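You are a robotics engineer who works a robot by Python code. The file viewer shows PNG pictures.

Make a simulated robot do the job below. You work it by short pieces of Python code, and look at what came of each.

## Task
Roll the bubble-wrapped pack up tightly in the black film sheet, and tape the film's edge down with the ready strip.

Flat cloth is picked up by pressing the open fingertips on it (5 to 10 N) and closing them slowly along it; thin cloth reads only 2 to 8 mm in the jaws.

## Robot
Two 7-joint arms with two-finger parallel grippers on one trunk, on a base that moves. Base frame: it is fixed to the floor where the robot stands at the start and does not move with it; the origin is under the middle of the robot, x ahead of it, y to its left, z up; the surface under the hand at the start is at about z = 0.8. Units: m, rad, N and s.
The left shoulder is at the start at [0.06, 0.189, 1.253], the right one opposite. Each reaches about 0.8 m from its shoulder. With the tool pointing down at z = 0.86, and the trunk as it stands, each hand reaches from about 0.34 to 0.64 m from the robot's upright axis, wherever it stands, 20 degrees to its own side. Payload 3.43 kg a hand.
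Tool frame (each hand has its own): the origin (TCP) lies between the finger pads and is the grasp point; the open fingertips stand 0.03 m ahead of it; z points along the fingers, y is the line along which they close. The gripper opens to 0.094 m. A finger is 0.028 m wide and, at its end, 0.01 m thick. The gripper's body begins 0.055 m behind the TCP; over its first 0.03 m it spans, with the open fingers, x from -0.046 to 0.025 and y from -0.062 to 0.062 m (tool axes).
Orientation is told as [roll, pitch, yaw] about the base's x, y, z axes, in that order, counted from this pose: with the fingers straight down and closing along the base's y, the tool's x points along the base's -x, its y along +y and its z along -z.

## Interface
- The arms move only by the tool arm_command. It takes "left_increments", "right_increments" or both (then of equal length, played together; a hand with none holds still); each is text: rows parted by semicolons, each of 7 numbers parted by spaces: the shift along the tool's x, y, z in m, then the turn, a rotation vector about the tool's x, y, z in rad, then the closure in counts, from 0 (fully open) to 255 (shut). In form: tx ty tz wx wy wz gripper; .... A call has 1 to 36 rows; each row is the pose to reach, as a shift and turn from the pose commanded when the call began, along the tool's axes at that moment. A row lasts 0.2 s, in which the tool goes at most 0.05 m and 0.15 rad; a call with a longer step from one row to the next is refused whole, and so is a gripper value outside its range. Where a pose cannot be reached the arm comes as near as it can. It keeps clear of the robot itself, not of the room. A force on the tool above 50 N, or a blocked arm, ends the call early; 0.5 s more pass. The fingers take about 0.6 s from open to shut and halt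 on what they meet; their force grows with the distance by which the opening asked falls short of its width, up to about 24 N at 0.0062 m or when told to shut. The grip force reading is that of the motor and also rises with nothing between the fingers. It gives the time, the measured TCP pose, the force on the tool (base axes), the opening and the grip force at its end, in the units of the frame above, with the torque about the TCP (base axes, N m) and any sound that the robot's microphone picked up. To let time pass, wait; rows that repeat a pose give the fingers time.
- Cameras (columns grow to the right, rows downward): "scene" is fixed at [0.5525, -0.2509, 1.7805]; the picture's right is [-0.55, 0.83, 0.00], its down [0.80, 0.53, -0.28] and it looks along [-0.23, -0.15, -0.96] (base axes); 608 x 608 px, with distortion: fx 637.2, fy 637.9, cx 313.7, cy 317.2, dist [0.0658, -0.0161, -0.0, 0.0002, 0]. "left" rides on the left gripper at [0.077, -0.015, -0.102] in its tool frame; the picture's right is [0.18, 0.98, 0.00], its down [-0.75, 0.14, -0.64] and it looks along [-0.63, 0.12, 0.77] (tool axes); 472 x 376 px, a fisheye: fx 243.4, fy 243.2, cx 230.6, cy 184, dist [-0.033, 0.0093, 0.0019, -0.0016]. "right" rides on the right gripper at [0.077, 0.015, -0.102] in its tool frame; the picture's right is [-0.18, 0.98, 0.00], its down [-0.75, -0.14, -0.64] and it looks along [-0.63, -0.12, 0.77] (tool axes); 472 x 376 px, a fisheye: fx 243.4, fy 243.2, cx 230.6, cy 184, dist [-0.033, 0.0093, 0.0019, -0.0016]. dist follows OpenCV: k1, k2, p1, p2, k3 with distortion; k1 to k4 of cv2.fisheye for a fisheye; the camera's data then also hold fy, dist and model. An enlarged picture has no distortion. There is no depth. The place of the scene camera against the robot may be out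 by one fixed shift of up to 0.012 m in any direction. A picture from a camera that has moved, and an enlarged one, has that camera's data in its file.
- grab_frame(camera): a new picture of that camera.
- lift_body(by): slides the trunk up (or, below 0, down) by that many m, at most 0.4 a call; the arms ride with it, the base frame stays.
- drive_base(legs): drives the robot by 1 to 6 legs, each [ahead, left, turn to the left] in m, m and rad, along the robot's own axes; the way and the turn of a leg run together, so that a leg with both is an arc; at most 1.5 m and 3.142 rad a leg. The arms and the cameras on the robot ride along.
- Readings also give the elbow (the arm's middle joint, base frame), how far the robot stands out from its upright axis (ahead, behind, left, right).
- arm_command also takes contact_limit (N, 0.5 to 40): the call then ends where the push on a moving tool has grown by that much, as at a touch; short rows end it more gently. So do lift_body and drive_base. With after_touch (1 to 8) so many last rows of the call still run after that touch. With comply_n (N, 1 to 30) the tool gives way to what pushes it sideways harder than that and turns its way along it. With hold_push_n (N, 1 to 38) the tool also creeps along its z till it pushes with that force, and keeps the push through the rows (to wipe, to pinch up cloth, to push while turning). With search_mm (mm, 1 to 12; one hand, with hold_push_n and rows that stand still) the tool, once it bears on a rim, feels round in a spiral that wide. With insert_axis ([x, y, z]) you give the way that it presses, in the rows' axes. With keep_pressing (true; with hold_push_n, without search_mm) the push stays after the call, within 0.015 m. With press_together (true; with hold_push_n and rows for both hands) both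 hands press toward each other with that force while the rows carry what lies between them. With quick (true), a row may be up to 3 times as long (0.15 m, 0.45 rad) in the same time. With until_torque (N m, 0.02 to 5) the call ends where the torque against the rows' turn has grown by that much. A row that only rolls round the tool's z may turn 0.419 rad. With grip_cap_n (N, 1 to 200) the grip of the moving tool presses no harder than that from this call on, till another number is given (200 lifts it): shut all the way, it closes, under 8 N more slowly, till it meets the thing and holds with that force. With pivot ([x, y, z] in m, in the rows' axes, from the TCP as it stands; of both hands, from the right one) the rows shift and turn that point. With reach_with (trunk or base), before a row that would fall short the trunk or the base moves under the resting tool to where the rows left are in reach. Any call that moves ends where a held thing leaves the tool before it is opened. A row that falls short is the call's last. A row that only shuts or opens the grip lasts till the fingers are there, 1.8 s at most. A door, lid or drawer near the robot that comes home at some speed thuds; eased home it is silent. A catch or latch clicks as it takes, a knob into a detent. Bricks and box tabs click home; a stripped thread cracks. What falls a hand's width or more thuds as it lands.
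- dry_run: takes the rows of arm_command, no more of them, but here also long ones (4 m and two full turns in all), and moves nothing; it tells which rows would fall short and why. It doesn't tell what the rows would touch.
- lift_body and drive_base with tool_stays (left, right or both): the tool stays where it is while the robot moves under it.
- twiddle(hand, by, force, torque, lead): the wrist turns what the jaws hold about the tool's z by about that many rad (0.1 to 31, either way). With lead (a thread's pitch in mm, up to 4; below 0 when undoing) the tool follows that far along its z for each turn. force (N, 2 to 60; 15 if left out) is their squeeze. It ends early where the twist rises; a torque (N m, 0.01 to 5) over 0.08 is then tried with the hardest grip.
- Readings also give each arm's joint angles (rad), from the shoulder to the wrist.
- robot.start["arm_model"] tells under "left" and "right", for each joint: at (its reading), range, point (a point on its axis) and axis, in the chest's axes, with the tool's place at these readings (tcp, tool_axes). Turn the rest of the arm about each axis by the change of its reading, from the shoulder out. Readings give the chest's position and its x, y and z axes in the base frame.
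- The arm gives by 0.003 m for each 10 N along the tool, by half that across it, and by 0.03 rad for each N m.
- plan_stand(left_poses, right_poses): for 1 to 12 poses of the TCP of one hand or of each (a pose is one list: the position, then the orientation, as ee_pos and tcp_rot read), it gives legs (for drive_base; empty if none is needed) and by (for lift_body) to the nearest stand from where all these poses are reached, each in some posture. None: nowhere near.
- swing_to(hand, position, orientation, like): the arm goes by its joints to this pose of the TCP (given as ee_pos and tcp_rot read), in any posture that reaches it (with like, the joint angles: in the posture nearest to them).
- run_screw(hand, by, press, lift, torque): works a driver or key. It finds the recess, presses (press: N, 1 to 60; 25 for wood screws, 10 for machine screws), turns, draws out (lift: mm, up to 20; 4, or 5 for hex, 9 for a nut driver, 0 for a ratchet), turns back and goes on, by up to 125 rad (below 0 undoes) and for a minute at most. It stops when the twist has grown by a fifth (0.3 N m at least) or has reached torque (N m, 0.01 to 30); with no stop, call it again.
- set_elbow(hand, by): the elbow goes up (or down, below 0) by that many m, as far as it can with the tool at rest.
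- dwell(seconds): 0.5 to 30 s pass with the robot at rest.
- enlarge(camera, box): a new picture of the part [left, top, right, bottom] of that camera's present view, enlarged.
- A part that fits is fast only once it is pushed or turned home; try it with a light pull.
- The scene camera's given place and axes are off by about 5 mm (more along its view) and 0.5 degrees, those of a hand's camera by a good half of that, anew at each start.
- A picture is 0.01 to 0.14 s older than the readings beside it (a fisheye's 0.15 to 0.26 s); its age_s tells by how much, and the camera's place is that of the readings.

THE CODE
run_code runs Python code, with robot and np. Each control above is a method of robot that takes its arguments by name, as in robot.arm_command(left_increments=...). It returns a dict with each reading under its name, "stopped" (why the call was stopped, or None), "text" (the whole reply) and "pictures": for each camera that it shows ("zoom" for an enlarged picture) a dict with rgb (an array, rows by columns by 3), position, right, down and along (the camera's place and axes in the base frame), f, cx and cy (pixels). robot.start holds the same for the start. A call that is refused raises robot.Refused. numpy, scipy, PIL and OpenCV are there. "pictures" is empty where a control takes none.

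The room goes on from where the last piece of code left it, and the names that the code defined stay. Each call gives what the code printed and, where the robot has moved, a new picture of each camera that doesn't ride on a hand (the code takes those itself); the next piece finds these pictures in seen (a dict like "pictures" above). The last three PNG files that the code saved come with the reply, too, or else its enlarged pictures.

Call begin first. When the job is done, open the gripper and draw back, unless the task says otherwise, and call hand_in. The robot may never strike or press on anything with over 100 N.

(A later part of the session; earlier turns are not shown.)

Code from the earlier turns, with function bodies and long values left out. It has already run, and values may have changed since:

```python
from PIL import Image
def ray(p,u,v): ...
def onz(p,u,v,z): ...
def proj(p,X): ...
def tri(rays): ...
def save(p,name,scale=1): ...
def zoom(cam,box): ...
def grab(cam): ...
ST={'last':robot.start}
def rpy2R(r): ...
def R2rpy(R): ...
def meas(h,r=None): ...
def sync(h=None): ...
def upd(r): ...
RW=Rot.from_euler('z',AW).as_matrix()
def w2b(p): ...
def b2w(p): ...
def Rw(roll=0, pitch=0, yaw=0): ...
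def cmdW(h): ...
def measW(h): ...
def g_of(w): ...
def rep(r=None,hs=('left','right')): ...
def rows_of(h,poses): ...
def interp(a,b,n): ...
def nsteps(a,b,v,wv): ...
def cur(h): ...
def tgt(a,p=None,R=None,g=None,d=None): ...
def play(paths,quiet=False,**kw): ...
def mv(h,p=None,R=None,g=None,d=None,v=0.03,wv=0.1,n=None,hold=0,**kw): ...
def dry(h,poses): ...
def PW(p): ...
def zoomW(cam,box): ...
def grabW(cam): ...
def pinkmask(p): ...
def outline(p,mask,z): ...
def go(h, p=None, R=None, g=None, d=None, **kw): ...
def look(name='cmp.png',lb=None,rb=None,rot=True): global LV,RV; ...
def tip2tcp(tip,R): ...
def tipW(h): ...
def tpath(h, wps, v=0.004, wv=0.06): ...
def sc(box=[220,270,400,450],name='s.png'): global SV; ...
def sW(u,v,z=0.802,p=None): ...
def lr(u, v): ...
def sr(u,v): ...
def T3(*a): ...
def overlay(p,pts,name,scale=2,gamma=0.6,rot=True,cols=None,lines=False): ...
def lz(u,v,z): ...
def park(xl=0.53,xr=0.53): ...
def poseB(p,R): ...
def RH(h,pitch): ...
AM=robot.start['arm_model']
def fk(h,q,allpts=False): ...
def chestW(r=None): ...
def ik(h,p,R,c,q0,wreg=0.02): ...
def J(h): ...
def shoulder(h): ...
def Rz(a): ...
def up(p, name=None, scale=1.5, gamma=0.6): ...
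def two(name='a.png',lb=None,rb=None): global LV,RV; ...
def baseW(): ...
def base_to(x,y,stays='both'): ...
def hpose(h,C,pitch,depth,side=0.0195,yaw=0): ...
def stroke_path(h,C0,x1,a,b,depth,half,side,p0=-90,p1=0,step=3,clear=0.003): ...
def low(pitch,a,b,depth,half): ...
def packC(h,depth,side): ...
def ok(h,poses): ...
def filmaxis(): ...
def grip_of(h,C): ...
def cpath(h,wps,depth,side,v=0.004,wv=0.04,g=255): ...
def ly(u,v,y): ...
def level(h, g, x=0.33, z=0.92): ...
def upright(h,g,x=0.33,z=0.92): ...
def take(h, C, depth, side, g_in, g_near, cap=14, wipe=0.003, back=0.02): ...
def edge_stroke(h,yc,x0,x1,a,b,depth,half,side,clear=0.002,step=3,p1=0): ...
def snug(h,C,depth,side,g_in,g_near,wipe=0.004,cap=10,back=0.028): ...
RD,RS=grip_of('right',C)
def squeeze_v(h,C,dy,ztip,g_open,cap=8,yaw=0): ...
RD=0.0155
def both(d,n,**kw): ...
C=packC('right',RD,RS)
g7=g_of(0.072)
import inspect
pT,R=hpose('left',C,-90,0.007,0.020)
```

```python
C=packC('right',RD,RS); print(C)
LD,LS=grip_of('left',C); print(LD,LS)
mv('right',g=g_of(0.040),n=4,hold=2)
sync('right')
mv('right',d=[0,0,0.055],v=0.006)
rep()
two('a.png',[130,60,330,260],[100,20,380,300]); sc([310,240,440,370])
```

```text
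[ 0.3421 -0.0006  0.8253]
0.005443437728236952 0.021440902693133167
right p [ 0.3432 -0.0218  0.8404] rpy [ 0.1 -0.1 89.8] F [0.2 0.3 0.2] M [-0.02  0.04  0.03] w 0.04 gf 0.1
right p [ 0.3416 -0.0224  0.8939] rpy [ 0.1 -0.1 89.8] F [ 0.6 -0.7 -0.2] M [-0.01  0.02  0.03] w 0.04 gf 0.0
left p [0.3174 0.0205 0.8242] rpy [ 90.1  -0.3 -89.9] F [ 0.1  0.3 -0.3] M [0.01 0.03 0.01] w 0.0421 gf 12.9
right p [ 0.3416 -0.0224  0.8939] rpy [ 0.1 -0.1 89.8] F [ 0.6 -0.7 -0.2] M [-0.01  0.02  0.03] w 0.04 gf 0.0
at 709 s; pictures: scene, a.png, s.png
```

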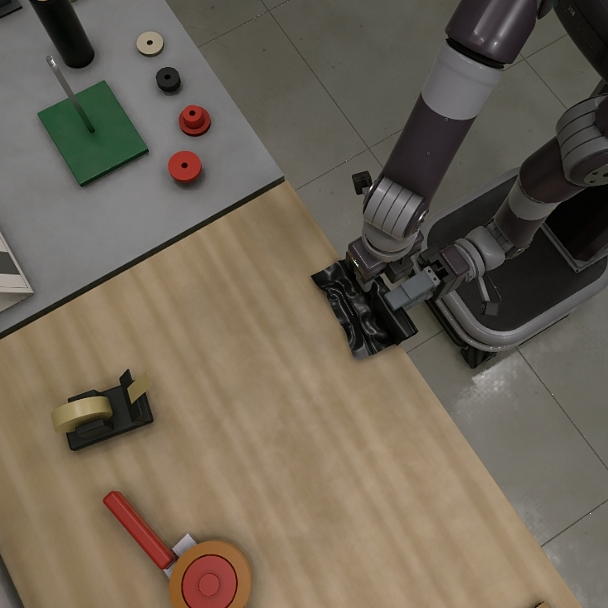

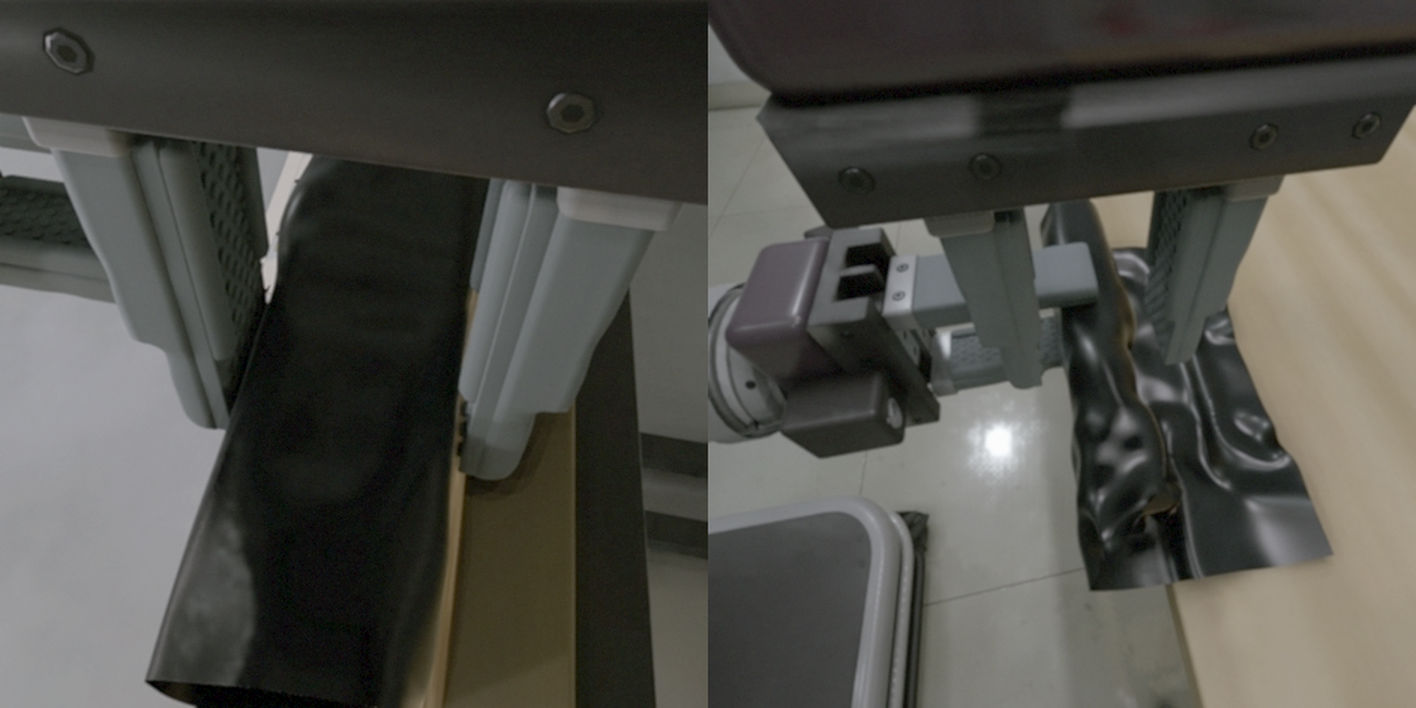

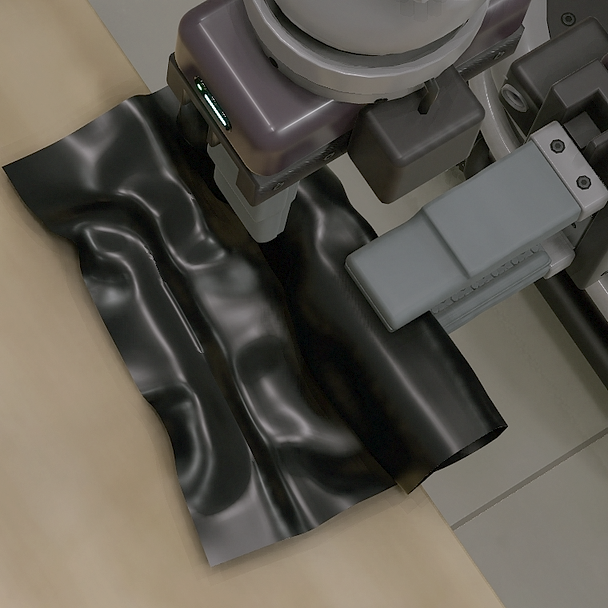

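```python
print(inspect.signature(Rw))
Rv=Rw(yaw=90,roll=35)
P=[(np.array([0.36,-0.16,0.90]),RH('right',0),g7),(np.array([0.37,-0.16,0.875]),Rv,g7)]
ok('right',P)
go('right',p=P[0][0],R=P[0][1],g=g7)
go('right',p=P[1][0],R=P[1][1],g=g7)
sync('left'); mv('left',d=[-0.003,0,0.001],n=3)
base_to(-0.16,0.0205-0.189)
rep()
C=packC('left',LD,LS); print(C)
two('a.png',[130,60,330,260],[140,20,340,220]); sc([310,240,440,370])
```

```text
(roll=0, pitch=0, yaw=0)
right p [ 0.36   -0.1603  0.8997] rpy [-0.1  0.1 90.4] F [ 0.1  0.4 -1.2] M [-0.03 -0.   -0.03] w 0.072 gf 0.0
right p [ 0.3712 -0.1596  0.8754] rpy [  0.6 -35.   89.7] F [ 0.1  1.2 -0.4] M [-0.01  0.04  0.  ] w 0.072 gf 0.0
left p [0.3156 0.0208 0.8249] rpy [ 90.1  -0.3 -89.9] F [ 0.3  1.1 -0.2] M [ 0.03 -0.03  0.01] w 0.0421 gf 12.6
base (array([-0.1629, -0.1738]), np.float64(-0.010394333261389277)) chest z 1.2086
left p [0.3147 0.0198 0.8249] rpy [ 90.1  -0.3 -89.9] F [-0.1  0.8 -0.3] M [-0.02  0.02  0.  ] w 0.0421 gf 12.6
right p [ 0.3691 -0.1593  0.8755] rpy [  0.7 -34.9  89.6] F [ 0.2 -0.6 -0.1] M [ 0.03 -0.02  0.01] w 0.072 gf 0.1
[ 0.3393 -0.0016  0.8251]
at 719 s; pictures: scene, a.png, s.png
```

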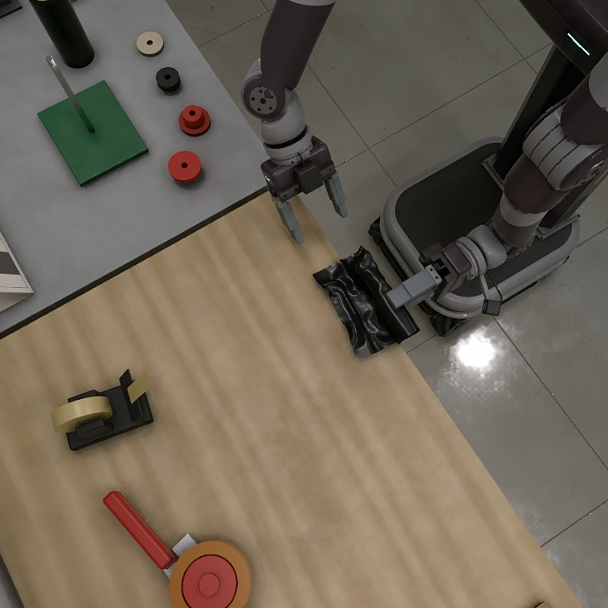

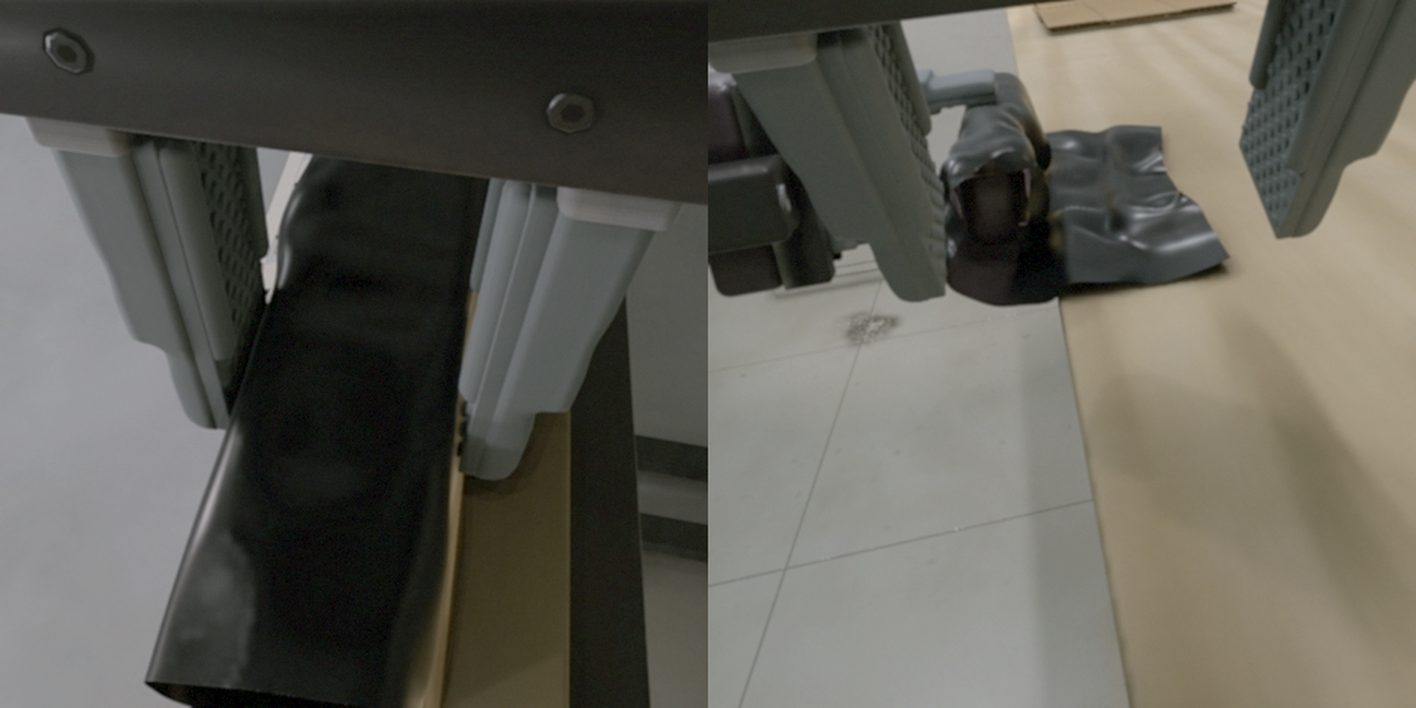

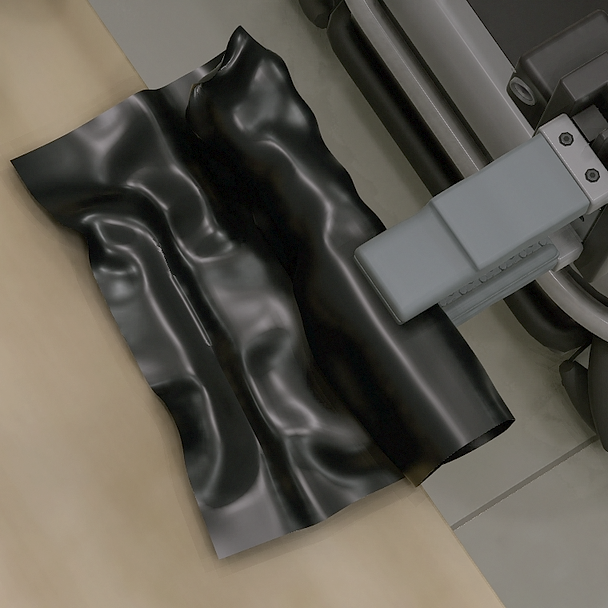

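```python
path,info=edge_stroke('left',C[1],0.343,0.392,0.012,0.02,LD,0.0212,LS,clear=0.004)
for i in info: print(i)
ok('left',path)
print(shoulder('left'))
```

```text
(np.float64(-87.0), np.float64(0.3446), np.float64(0.8243), np.float64(0.3508))
(np.float64(-84.0), np.float64(0.3463), np.float64(0.8246), np.float64(0.3517))
(np.float64(-81.0), np.float64(0.3479), np.float64(0.8249), np.float64(0.3525))
(np.float64(-78.0), np.float64(0.3495), np.float64(0.8251), np.float64(0.3533))
(np.float64(-75.0), np.float64(0.3512), np.float64(0.8253), np.float64(0.354))
(np.float64(-72.0), np.float64(0.3528), np.float64(0.8254), np.float64(0.3548))
(np.float64(-69.0), np.float64(0.3544), np.float64(0.8255), np.float64(0.3556))
(np.float64(-66.0), np.float64(0.3561), np.float64(0.8256), np.float64(0.3564))
(np.float64(-63.0), np.float64(0.3573), np.float64(0.8255), np.float64(0.3568))
(np.float64(-60.0), np.float64(0.3585), np.float64(0.8255), np.float64(0.3571))
(np.float64(-57.0), np.float64(0.3602), np.float64(0.8254), np.float64(0.3579))
(np.float64(-54.0), np.float64(0.3614), np.float64(0.8252), np.float64(0.3582))
(np.float64(-51.0), np.float64(0.363), np.float64(0.8251), np.float64(0.359))
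(np.float64(-48.0), np.float64(0.3647), np.float64(0.8248), np.float64(0.3599))
(np.float64(-45.0), np.float64(0.3659), np.float64(0.8246), np.float64(0.3603))
(np.float64(-42.0), np.float64(0.3676), np.float64(0.8242), np.float64(0.3612))
(np.float64(-39.0), np.float64(0.3694), np.float64(0.8239), np.float64(0.3621))
(np.float64(-36.0), np.float64(0.3717), np.float64(0.8235), np.float64(0.3637))
(np.float64(-33.0), np.float64(0.3734), np.float64(0.823), np.float64(0.3647))
(np.float64(-30.0), np.float64(0.3757), np.float64(0.8226), np.float64(0.3662))
(np.float64(-27.0), np.float64(0.3773), np.float64(0.822), np.float64(0.3671))
(np.float64(-24.0), np.float64(0.3789), np.float64(0.8215), np.float64(0.3681))
(np.float64(-21.0), np.float64(0.3806), np.float64(0.8209), np.float64(0.3691))
(np.float64(-18.0), np.float64(0.3822), np.float64(0.8203), np.float64(0.3701))
(np.float64(-15.0), np.float64(0.3838), np.float64(0.8196), np.float64(0.3712))
(np.float64(-12.0), np.float64(0.3855), np.float64(0.819), np.float64(0.3722))
(np.float64(-9.0), np.float64(0.3871), np.float64(0.8183), np.float64(0.3734))
(np.float64(-6.0), np.float64(0.3887), np.float64(0.8175), np.float64(0.3745))
(np.float64(-3.0), np.float64(0.3904), np.float64(0.8168), np.float64(0.3758))
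(np.float64(0.0), np.float64(0.392), np.float64(0.816), np.float64(0.377))
[-0.0962  0.0193  1.1087]
at 719 s; pictures: scene
```

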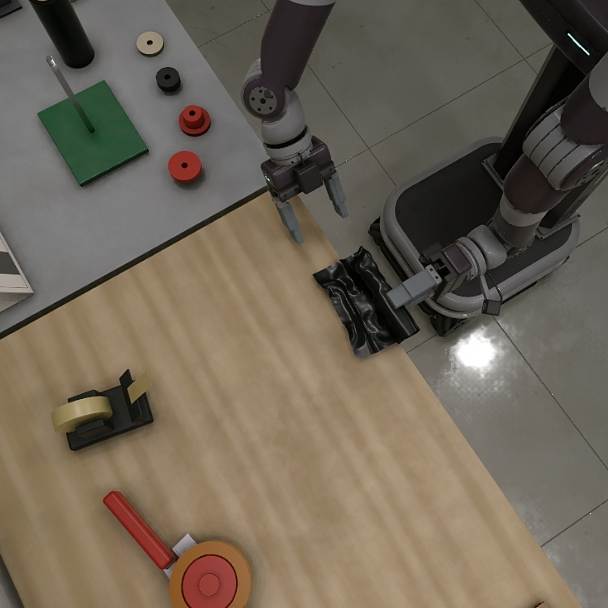

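```python
go('right',p=[0.385,-0.155,0.865],R=Rw(yaw=90,roll=42),g=g7)
sync('left')
p0,R0=hpose('left',[0.343,C[1],0.8243],-90,LD,LS)
mv('left',p=p0,R=R0,v=0.002,quiet=True)
play({'left':path[:15]},contact_limit=6)
two('a.png',[130,60,330,260],[160,50,330,220]); sc([300,240,440,380])
```

```text
right p [ 0.3856 -0.1545  0.8645] rpy [  0.1 -41.9  90.3] F [-0.4 -0.8 -0.2] M [ 0.04 -0.    0.03] w 0.072 gf 0.0
left p [0.3483 0.0206 0.8404] rpy [  -0.3  -44.9 -179.7] F [ 0.4 -0.6  1.1] M [ 0.01  0.   -0.02] w 0.0421 gf 13.0
at 725 s; pictures: scene, a.png, s.png
```

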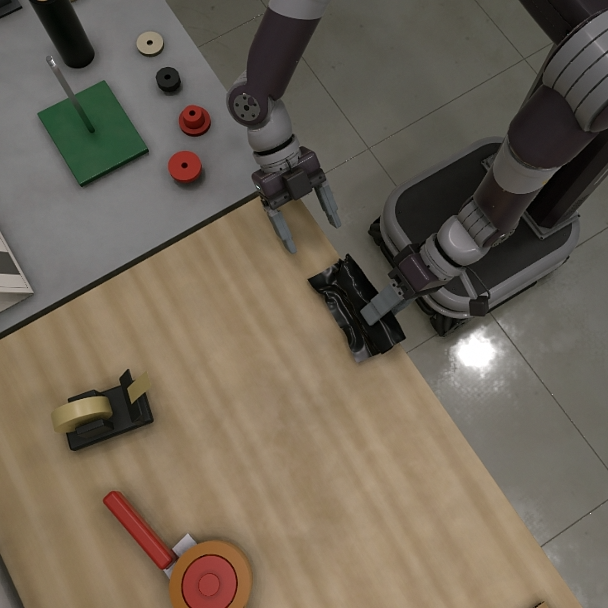

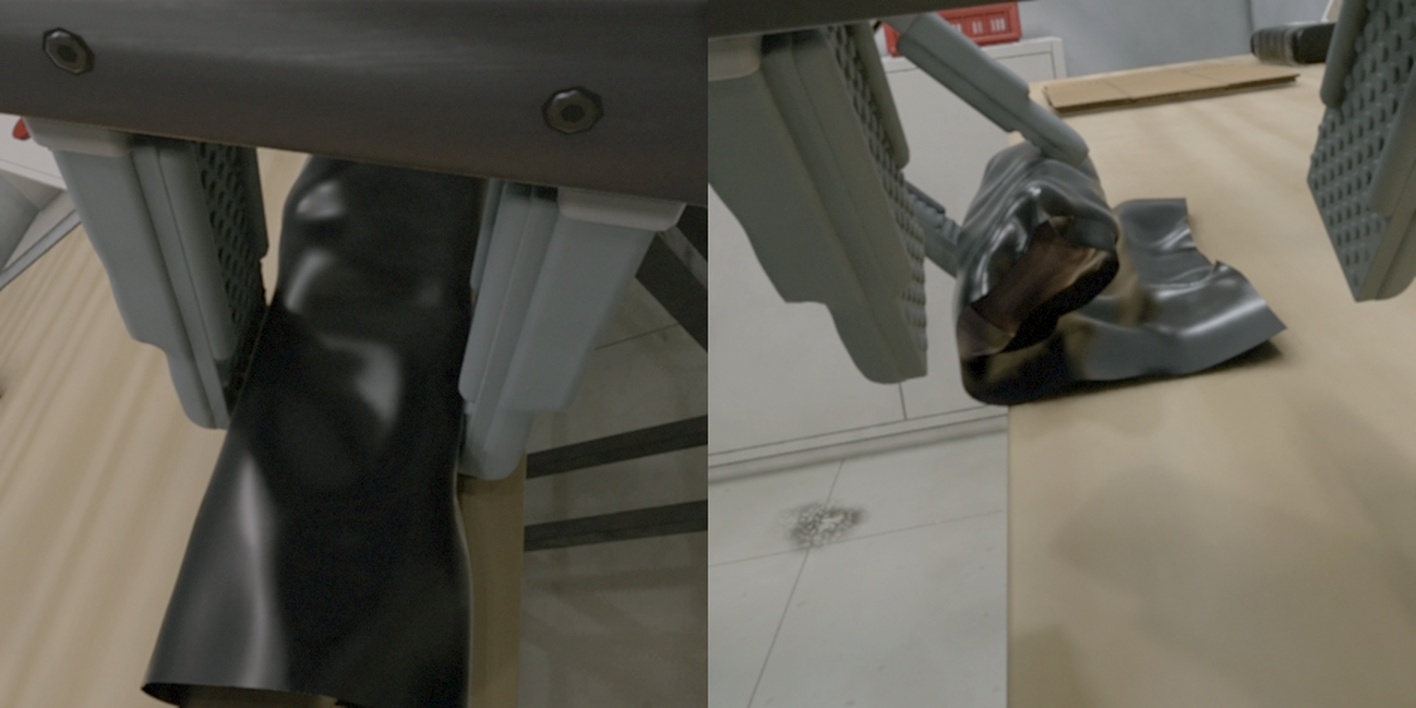

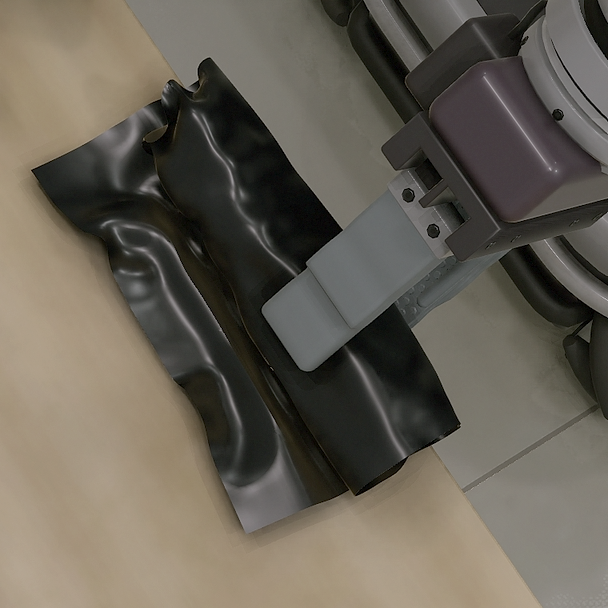

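```python
play({'left':path[15:]},contact_limit=6)
print(packC('left',LD,LS))
two('a.png',[110,40,350,280],[160,50,330,220]); sc([290,240,440,390])
```

```text
left p [0.3915 0.02   0.8407] rpy [-153.4  -89.7  -26.7] F [-0.6 -1.6  3.1] M [-0.01  0.04 -0.01] w 0.0421 gf 12.6
[ 0.37   -0.0045  0.8407]
at 728 s; pictures: scene, a.png, s.png
```

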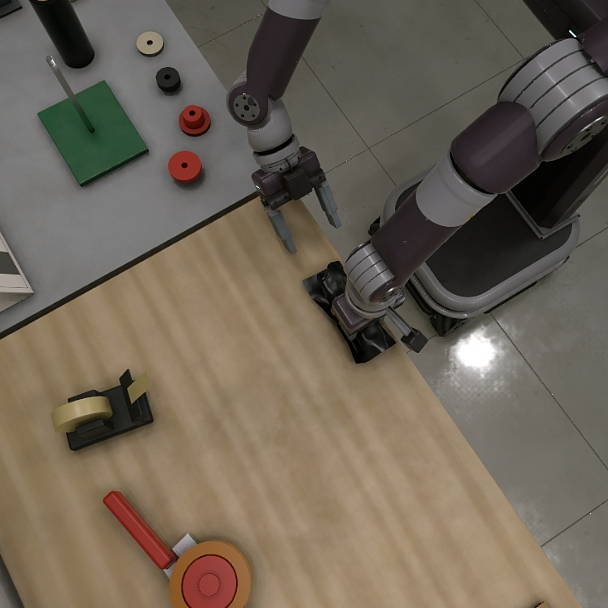

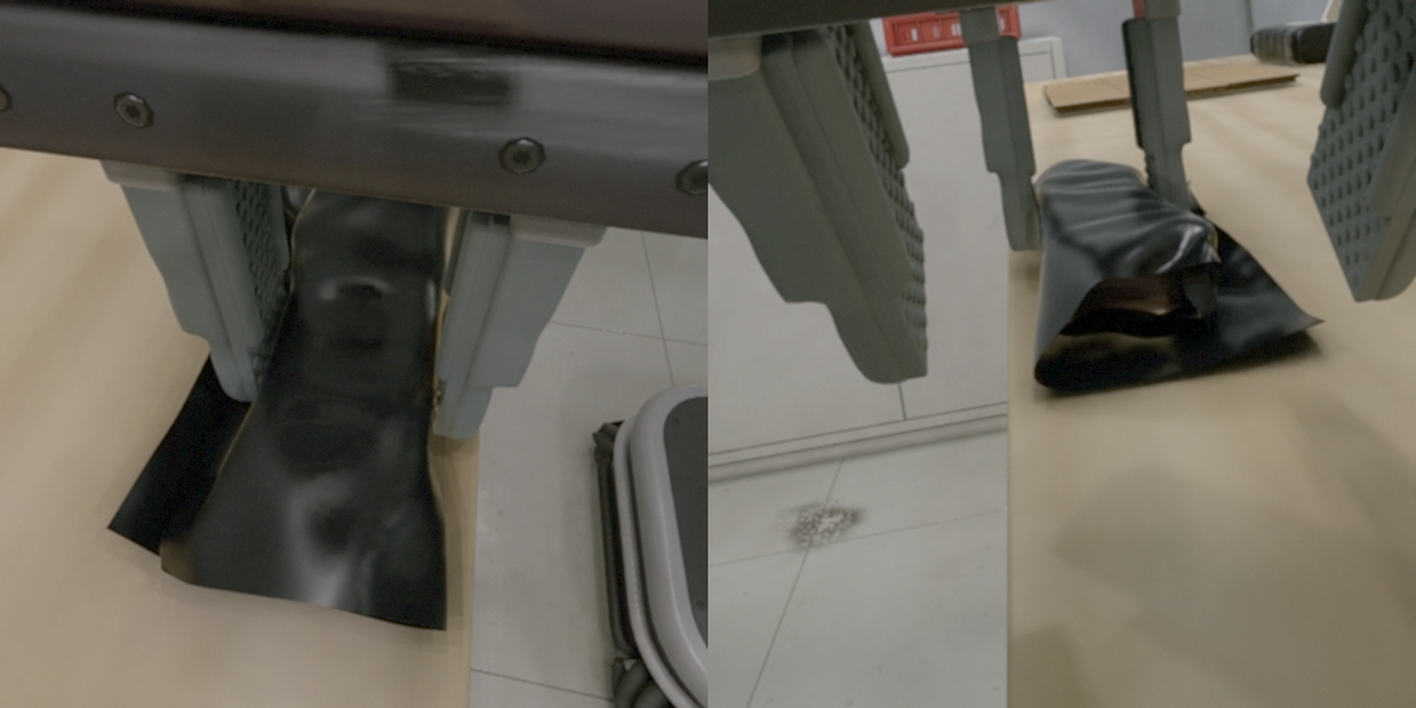

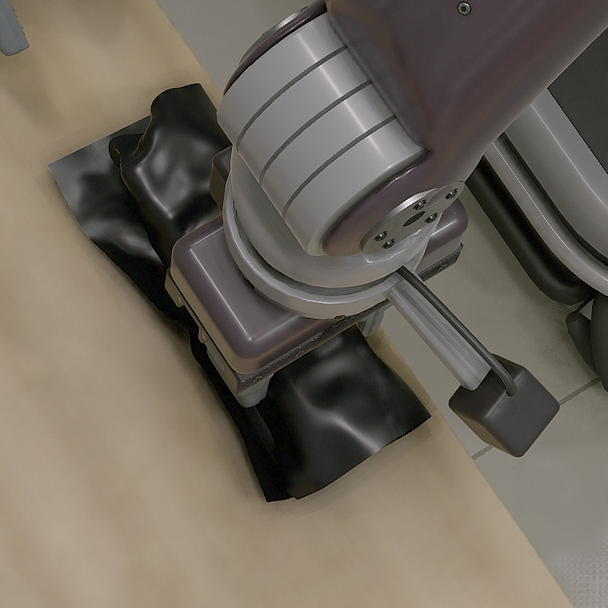

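```python
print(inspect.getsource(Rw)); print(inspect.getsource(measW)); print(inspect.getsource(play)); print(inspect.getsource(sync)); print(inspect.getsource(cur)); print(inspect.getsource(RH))
R0=np.diag([-1.,1,-1])
rep(); print(cur('left')); print(packC('left',LD,LS))
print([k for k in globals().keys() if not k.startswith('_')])
```

```text
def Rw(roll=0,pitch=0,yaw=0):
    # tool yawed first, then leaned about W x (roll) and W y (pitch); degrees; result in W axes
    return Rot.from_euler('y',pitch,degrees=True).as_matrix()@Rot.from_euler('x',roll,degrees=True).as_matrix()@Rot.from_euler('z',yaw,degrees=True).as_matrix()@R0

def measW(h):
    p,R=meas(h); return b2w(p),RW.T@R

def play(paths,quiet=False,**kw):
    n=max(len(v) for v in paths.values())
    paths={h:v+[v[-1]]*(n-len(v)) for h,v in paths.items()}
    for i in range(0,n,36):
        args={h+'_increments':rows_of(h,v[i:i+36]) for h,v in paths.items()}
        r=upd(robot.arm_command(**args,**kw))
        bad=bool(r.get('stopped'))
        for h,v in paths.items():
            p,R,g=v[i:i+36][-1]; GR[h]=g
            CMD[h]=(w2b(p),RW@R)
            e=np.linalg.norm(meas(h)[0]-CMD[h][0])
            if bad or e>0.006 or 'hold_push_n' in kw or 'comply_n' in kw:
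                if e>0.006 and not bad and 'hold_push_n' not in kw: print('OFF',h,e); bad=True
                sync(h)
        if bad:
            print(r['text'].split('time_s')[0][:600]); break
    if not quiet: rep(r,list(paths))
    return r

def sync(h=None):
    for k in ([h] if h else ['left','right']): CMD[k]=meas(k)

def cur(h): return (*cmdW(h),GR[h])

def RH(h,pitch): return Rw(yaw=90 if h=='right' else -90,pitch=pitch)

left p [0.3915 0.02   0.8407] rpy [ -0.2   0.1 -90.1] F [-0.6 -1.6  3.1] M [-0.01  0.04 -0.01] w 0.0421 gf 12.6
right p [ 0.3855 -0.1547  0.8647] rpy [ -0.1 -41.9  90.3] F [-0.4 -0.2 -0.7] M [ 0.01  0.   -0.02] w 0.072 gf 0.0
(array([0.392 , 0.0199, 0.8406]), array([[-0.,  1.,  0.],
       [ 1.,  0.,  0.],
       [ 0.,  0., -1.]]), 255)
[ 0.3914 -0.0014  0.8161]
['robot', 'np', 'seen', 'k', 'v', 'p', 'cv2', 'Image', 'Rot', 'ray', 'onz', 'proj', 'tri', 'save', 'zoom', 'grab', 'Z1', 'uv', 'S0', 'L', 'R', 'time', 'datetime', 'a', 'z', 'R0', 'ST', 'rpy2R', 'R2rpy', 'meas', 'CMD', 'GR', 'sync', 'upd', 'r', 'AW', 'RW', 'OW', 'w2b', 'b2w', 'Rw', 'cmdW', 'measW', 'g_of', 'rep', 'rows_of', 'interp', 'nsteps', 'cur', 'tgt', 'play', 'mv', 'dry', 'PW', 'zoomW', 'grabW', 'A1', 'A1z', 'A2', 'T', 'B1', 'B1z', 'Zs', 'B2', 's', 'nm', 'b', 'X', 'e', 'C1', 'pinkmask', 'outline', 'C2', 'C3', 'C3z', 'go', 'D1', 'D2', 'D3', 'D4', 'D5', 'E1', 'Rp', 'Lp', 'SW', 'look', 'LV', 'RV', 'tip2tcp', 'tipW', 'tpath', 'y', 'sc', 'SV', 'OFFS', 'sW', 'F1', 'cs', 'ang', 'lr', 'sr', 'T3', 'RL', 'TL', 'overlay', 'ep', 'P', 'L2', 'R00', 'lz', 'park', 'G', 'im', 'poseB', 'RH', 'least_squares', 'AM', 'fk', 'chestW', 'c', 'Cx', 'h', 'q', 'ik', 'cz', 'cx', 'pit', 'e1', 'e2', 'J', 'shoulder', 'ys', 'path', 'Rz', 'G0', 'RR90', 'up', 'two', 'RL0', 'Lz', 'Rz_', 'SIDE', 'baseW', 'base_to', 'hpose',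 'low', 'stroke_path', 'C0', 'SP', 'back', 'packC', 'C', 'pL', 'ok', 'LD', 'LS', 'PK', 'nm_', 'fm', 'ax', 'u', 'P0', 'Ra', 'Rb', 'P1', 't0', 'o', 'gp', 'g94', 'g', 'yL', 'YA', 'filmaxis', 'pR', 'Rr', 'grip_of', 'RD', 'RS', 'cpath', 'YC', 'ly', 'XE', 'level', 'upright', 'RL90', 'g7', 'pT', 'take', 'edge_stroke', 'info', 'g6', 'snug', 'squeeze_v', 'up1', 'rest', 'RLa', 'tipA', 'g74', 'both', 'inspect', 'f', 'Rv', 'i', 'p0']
at 728 s; pictures: none, as the robot has not moved
```

```python
mv('left',n=1,hold=9,hold_push_n=6)
print(packC('left',LD,LS))
two('a.png',[150,40,350,240],[165,70,295,200]); sc([305,265,405,365])
```

```text
left p [0.3927 0.0185 0.8392] rpy [  0.    0.1 -90.1] F [-1.2  0.2  5.5] M [0.01 0.02 0.02] w 0.0421 gf 13.1
[ 0.3926 -0.0029  0.8146]
at 730 s; pictures: scene, a.png, s.png
```

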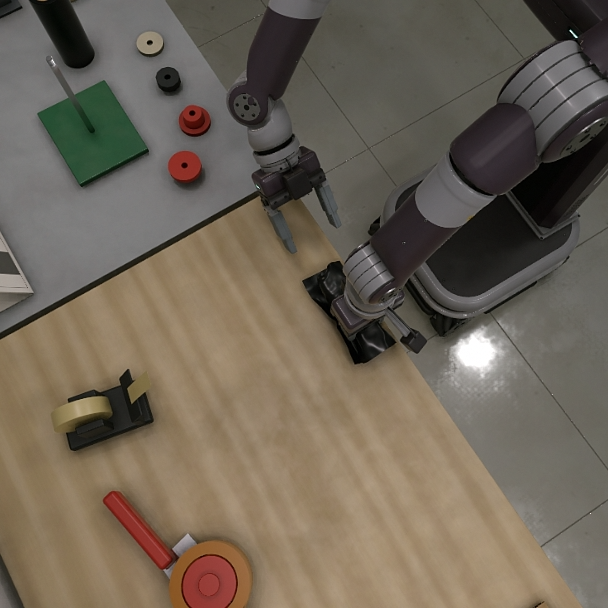

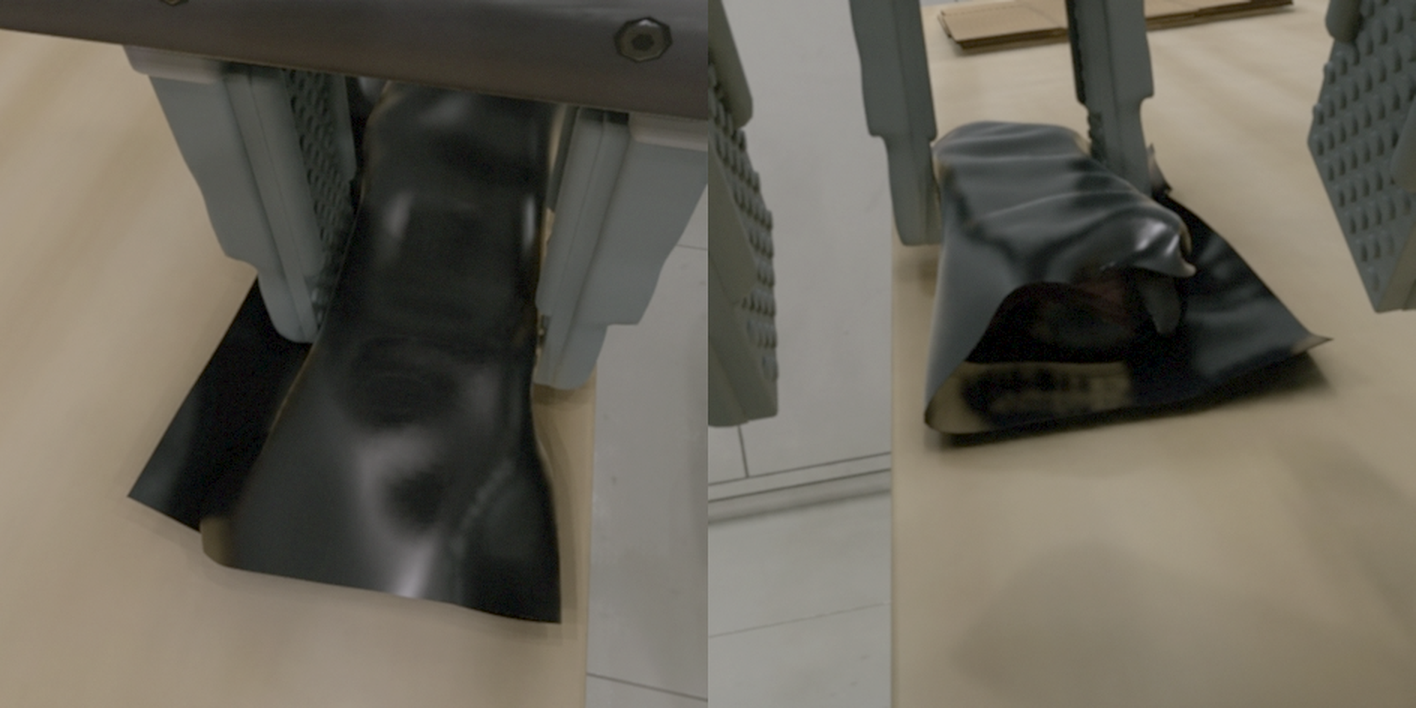

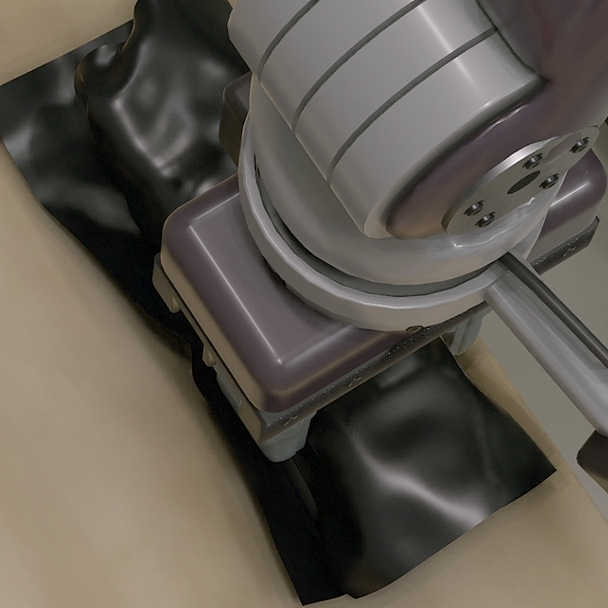

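```python
print('right corner',T3(sr(0,74),lr(1333,340)))
print('left corner',T3(sr(302,604),lr(129,495)))
print('kink',T3(sr(192,345),lr(1168,192)))
print('kink2',T3(sr(192,370),lr(1151,146)))
for uv_ in [(50,215),(100,262),(140,318),(192,350),(192,372),(225,440),(260,505)]: print(uv_, sW(*uv_,0.815))
```

```text
[ 0.4313 -0.0948  0.8101] [0.0056 0.0056]
right corner [ 0.4313 -0.0948  0.8101]
[0.437  0.0712 0.8126] [0.0012 0.0012]
left corner [0.437  0.0712 0.8126]
[ 0.4271 -0.0023  0.8159] [0.003 0.003]
kink [ 0.4271 -0.0023  0.8159]
[0.4292 0.006  0.8257] [0.0004 0.0004]
kink2 [0.4292 0.006  0.8257]
(50, 215) [ 0.4364 -0.0513  0.815 ]
(100, 262) [ 0.4322 -0.0336  0.815 ]
(140, 318) [ 0.4315 -0.0152  0.815 ]
(192, 350) [ 0.4248 -0.0008  0.815 ]
(192, 372) [0.4279 0.0041 0.815 ]
(225, 440) [0.4305 0.0239 0.815 ]
(260, 505) [0.4322 0.043  0.815 ]
at 730 s; pictures: none, as the robot has not moved
```

```python
def bp(p,R): return [float(x) for x in list(w2b(np.array(p,float)))+list(R2rpy(RW@R))]
Rpk=Rz(-11.5)@RH('right',-38)
free=np.array([0.7045,-0.0465,0.921])
ppk=free+Rpk[:,2]*(0.013-0.03); print(ppk,Rpk[:,2])
for nm,rp in [('pick',[bp(ppk,Rpk),bp(ppk-0.06*Rpk[:,2],Rpk),bp(ppk+[0.06,-0.012,0.04],Rz(-11.5)@RH('right',-10))]),('lay',[bp([0.48,-0.01,0.835],RH('right',45))]),('lay30',[bp([0.48,-0.01,0.835],RH('right',30))])]:
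    r_=robot.plan_stand(left_poses=[bp([0.40,0.02,0.84],RH('left',0))],right_poses=rp)
    print(nm,r_['text'][:400])
print([ (j['range']) for j in robot.start['arm_model']['right']['joints']] if 'joints' in robot.start['arm_model']['right'] else robot.start['arm_model']['right'])
```

```text
[ 0.6942 -0.0444  0.9344] [ 0.6033 -0.1227 -0.788 ]
pick legs: [[0.3, 0.225, 0.0], [0.0, 0.0, 0.262]]
by: 0.0
lay legs: [[0.3, 0.15, 0.0]]
by: -0.2
lay30 legs: [[0.3, 0.15, 0.0]]
by: 0.0
{'at': [0.59306, 0.03316, 0.41958, 2.30872, -0.00017, 0.38048, -0.59289], 'range': [[-2.25147, 2.25147], [-0.31416, 2.70526], [-0.45379, 1.65806], [0.03491, 2.56563], [-2.86234, 2.86234], [-2.00713, 0.95993], [-3.00197, 3.00197]], 'point': [[0.0593, -0.1878, -0.0994], [0.0592, -0.1877, 0.0006], [0.0635, -0.1905, 0.1593], [0.1468, -0.2466, 0.287], [0.2002, -0.2826, 0.2196], [0.2569, -0.3209, 0.0489], [0.257, -0.321, -0.0211]], 'axis': [[0.0006, -0.0009, -1.0], [0.5589, 0.8292, -0.0004], [0.5589, 0.8292, -0.0004], [0.5589, 0.8292, -0.0004], [0.3084, -0.2083, -0.9282], [0.5588, 0.8293, -0.0005], [0.0005, -0.0009, -1.0]], 'slides': [False, False, False, False, False, False, False], 'tcp': [0.2571, -0.3211, -0.1561], 'tool_axes': [[-1.0, 0.0, -0.0005], [0.0, 1.0, -0.0009], [0.0005, -0.0009, -1.0]]}
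at 730 s; pictures: scene
```

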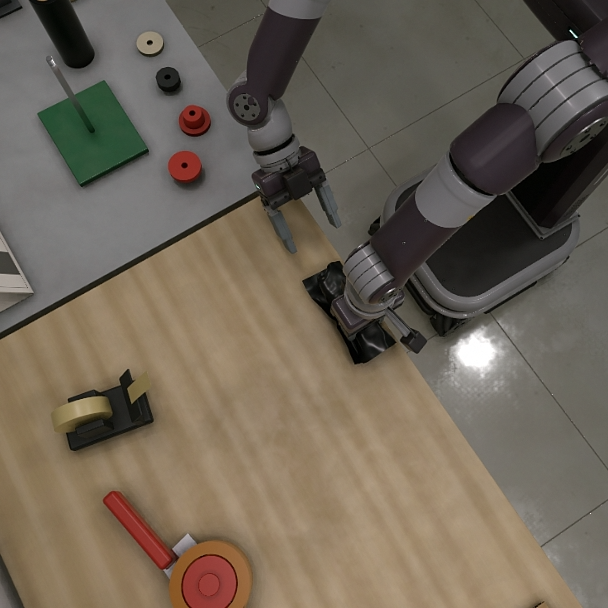

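```python
cW,cA=chestW(); print(cW,cA,baseW())
off=cW-np.r_[baseW()[0],0]; print(off)
def chk(h,p,R,bx,by,cz_):
    c=np.array([bx+off[0],by+off[1],cz_]); q0=np.array(J(h))
    best=None
    for qi in [q0,np.array(AM[h]['at'])]:
        q,e1,e2=ik(h,np.array(p),R,c,qi)
        if best is None or e1+e2*0.1<best[1]+best[2]*0.1: best=(q,e1,e2)
    return best
tests={'pick':('right',ppk,Rpk),'peel':('right',ppk+[0.04,-0.008,0.04],Rz(-11.5)@RH('right',-38)),'lay30':('right',[0.48,-0.01,0.835],RH('right',30)),'hold':('left',[0.42,0.02,0.84],RH('left',0))}
for bx in [0.05,0.09]:
  for by in [0.0,0.08,0.16]:
    for cz_ in [1.21,1.30]:
        s_=''
        for k_,(h_,p_,R_) in tests.items():
            q,e1,e2=chk(h_,p_,R_,bx,by,cz_); s_+=f' {k_} {e1*1000:.0f}mm {np.degrees(e2):.0f}d'
        print(bx,by,cz_,s_)
```

```text
[-0.1576 -0.1699  1.2135] [[ 0.9999  0.0114  0.002 ]
 [-0.0114  0.9999  0.0002]
 [-0.002  -0.0001  1.    ]] (array([-0.1629, -0.1738]), np.float64(-0.010394333261389277))
[0.0053 0.0038 1.2135]
0.05 0.0 1.21  pick 0mm 0d peel 4mm 2d lay30 6mm 3d hold 0mm 0d
0.05 0.0 1.3  pick 0mm 0d peel 1mm 0d lay30 7mm 4d hold 0mm 0d
0.05 0.08 1.21  pick 0mm 0d peel 0mm 0d lay30 2mm 1d hold 0mm 0d
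0.05 0.08 1.3  pick 0mm 0d peel 0mm 0d lay30 3mm 2d hold 0mm 0d
0.05 0.16 1.21  pick 0mm 0d peel 0mm 0d lay30 1mm 0d hold 0mm 0d
0.05 0.16 1.3  pick 0mm 0d peel 0mm 0d lay30 1mm 1d hold 0mm 0d
0.09 0.0 1.21  pick 0mm 0d peel 0mm 0d lay30 0mm 0d hold 0mm 0d
0.09 0.0 1.3  pick 0mm 0d peel 0mm 0d lay30 0mm 0d hold 0mm 0d
0.09 0.08 1.21  pick 0mm 0d peel 0mm 0d lay30 0mm 0d hold 0mm 0d
0.09 0.08 1.3  pick 0mm 0d peel 0mm 0d lay30 0mm 0d hold 0mm 0d
0.09 0.16 1.21  pick 0mm 0d peel 0mm 0d lay30 0mm 0d hold 0mm 0d
0.09 0.16 1.3  pick 0mm 0d peel 0mm 0d lay30 0mm 0d hold 0mm 0d
at 730 s; pictures: none, as the robot has not moved
```

```python
sync('left'); mv('left',d=[0,0,0.004],n=3)
P=[(np.array([0.385,-0.20,0.93]),RH('right',0),g7)]; ok('right',P)
go('right',p=P[0][0],R=P[0][1],g=g7)
base_to(-0.04,-0.08); rep()
P=[(np.array([0.47,-0.22,0.96]),RH('right',0),g7)]; ok('right',P)
go('right',p=P[0][0],R=P[0][1],g=g7)
print(ST['last']['text'][-900:])
```

```text
left p [0.3917 0.0194 0.8409] rpy [  0.    0.1 -90.1] F [-0.1 -0.  -0.1] M [-0.01 -0.    0.03] w 0.0421 gf 13.0
right p [ 0.384  -0.2006  0.9305] rpy [ 0.2 -0.2 89.8] F [-0.3  0.2 -0.2] M [ 0.01 -0.02  0.  ] w 0.072 gf 0.0
base (array([-0.0418, -0.0804]), np.float64(-0.011394333261389278)) chest z 1.2141
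left p [0.3913 0.0173 0.8402] rpy [ -0.1   0.1 -90.2] F [-0.7  0.   0. ] M [ 0.03 -0.02  0.03] w 0.0421 gf 12.7
right p [ 0.3829 -0.2026  0.9295] rpy [ 0.3 -0.1 89.8] F [-0.1  0.5 -0.4] M [-0.01 -0.02  0.01] w 0.072 gf 0.1
right p [ 0.471  -0.2193  0.9618] rpy [-0.6  0.1 90.2] F [0.3 0.5 0. ] M [-0.04  0.02  0.02] w 0.072 gf 0.0
0.001, -2.002]
left_wrist_force: [0.5, 0.2, 0.0]
left_moment: [-0.01, -0.02, 0.03]
left_gripper_width: 0.0421
left_finger_force: 12.0
left_joint angles: [-0.236, 0.764, 0.782, 1.328, -0.005, 0.269, -1.321]
left_elbow: [0.1997, -0.2779, 1.2954]
right_ee_pos: [0.2597, -0.594, 0.9618]
right_tcp_rot: [-0.01, 0.002, 1.147]
right_wrist_force: [0.5, 0.3, 0.0]
right_moment: [-0.03, 0.04, 0.02]
right_gripper_width: 0.072
right_finger_force: 0.0
right_joint angles: [-0.122, 0.696, 0.468, 1.349, -0.005, 0.614, -1.461]
right_elbow: [0.0782, -0.5328, 1.3689]
right joints allow a turn about the tool's z of: [4.363, -1.396]
trunk travel left (down, up): [-0.786, 0.204]
robot x, y, heading: [-0.1494, -0.255, -0.439]
stands out: [0.561, 0.259, 0.268, 0.264]
chest position: [-0.1416, -0.2577, 1.2147]
chest axes: [[0.9045, -0.4265, -0.0022], [0.4265, 0.9045, 0.0002], [0.0019, -0.0011, 1.0]]
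stops so far: 1
at 742 s; pictures: scene
```

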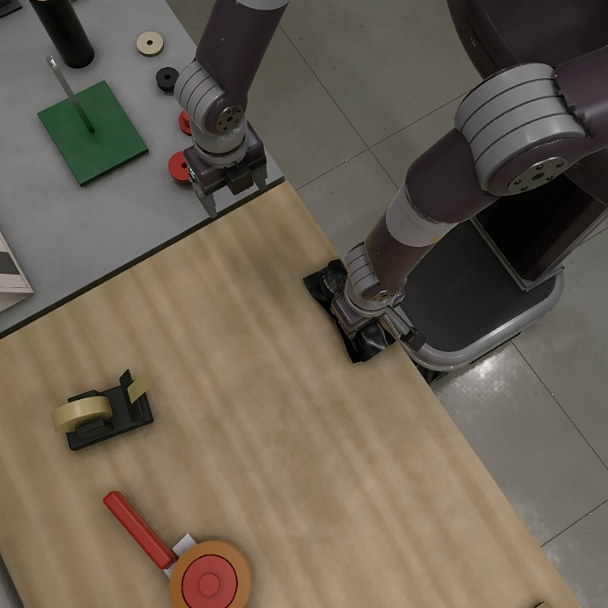

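```python
base_to(0.08,0.005); rep(); print(J('left'),J('right'))
pre=ppk-0.07*Rpk[:,2]
P=[(np.array([0.55,-0.15,1.0]),Rz(-6)@RH('right',-19),g_of(0.03)),(pre,Rpk,g_of(0.03))]
print(dry('right',P))
```

```text
base (array([0.0883, 0.0069]), np.float64(-0.01439433326138928)) chest z 1.2121
left p [0.3901 0.0187 0.8413] rpy [ -0.1   0.1 -90.3] F [ 0.4 -1.  -0.5] M [ 0.02 -0.01 -0.01] w 0.0421 gf 12.5
right p [ 0.4715 -0.2182  0.9624] rpy [-0.6  0.1 90.2] F [ 0.  -1.   0.2] M [ 0.    0.   -0.02] w 0.072 gf 0.0
[-0.62   0.606  0.934  1.545 -0.016  0.058 -0.927] [ 0.098  0.358  0.677  1.791 -0.002  0.305 -1.682]
every row is in reach
at 746 s; pictures: scene
```

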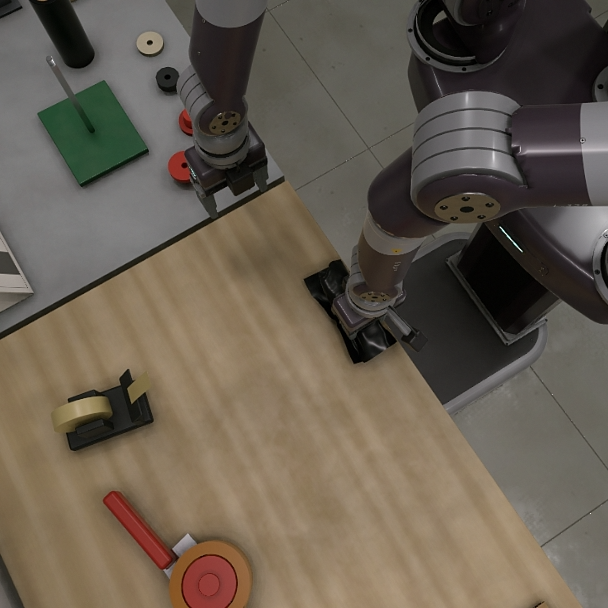

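```python
go('right',p=P[0][0],R=P[0][1],g=P[0][2],v=0.025)
K1=zoomW('right',[136,40,336,240])
go('right',p=pre+[0,-0.03,0],R=Rpk,v=0.02)
K2=zoomW('right',[136,40,336,240])
im=np.hstack([up(K1)[::-1,::-1],up(K2)[::-1,::-1]]); Image.fromarray(im).resize((1416,708),Image.LANCZOS).save('a.png')
sc([100,355,180,435]); rep()
```

```text
right p [ 0.5498 -0.1496  0.9998] rpy [-19.    0.1  83.8] F [0.3 0.9 0.1] M [ 0.04  0.02 -0.04] w 0.0306 gf 0.1
right p [ 0.6505 -0.0662  0.9887] rpy [-38.1  -0.1  78.6] F [-0.2  0.6 -0.6] M [-0.02  0.01 -0.04] w 0.0306 gf 0.1
left p [0.3902 0.0192 0.8412] rpy [ -0.1   0.1 -90.3] F [-0.2  1.  -0.5] M [ 0.01 -0.    0.  ] w 0.0421 gf 12.9
right p [ 0.6505 -0.0662  0.9887] rpy [-38.1  -0.1  78.6] F [-0.2  0.6 -0.6] M [-0.02  0.01 -0.04] w 0.0306 gf 0.1
at 750 s; pictures: scene, a.png, s.png
```

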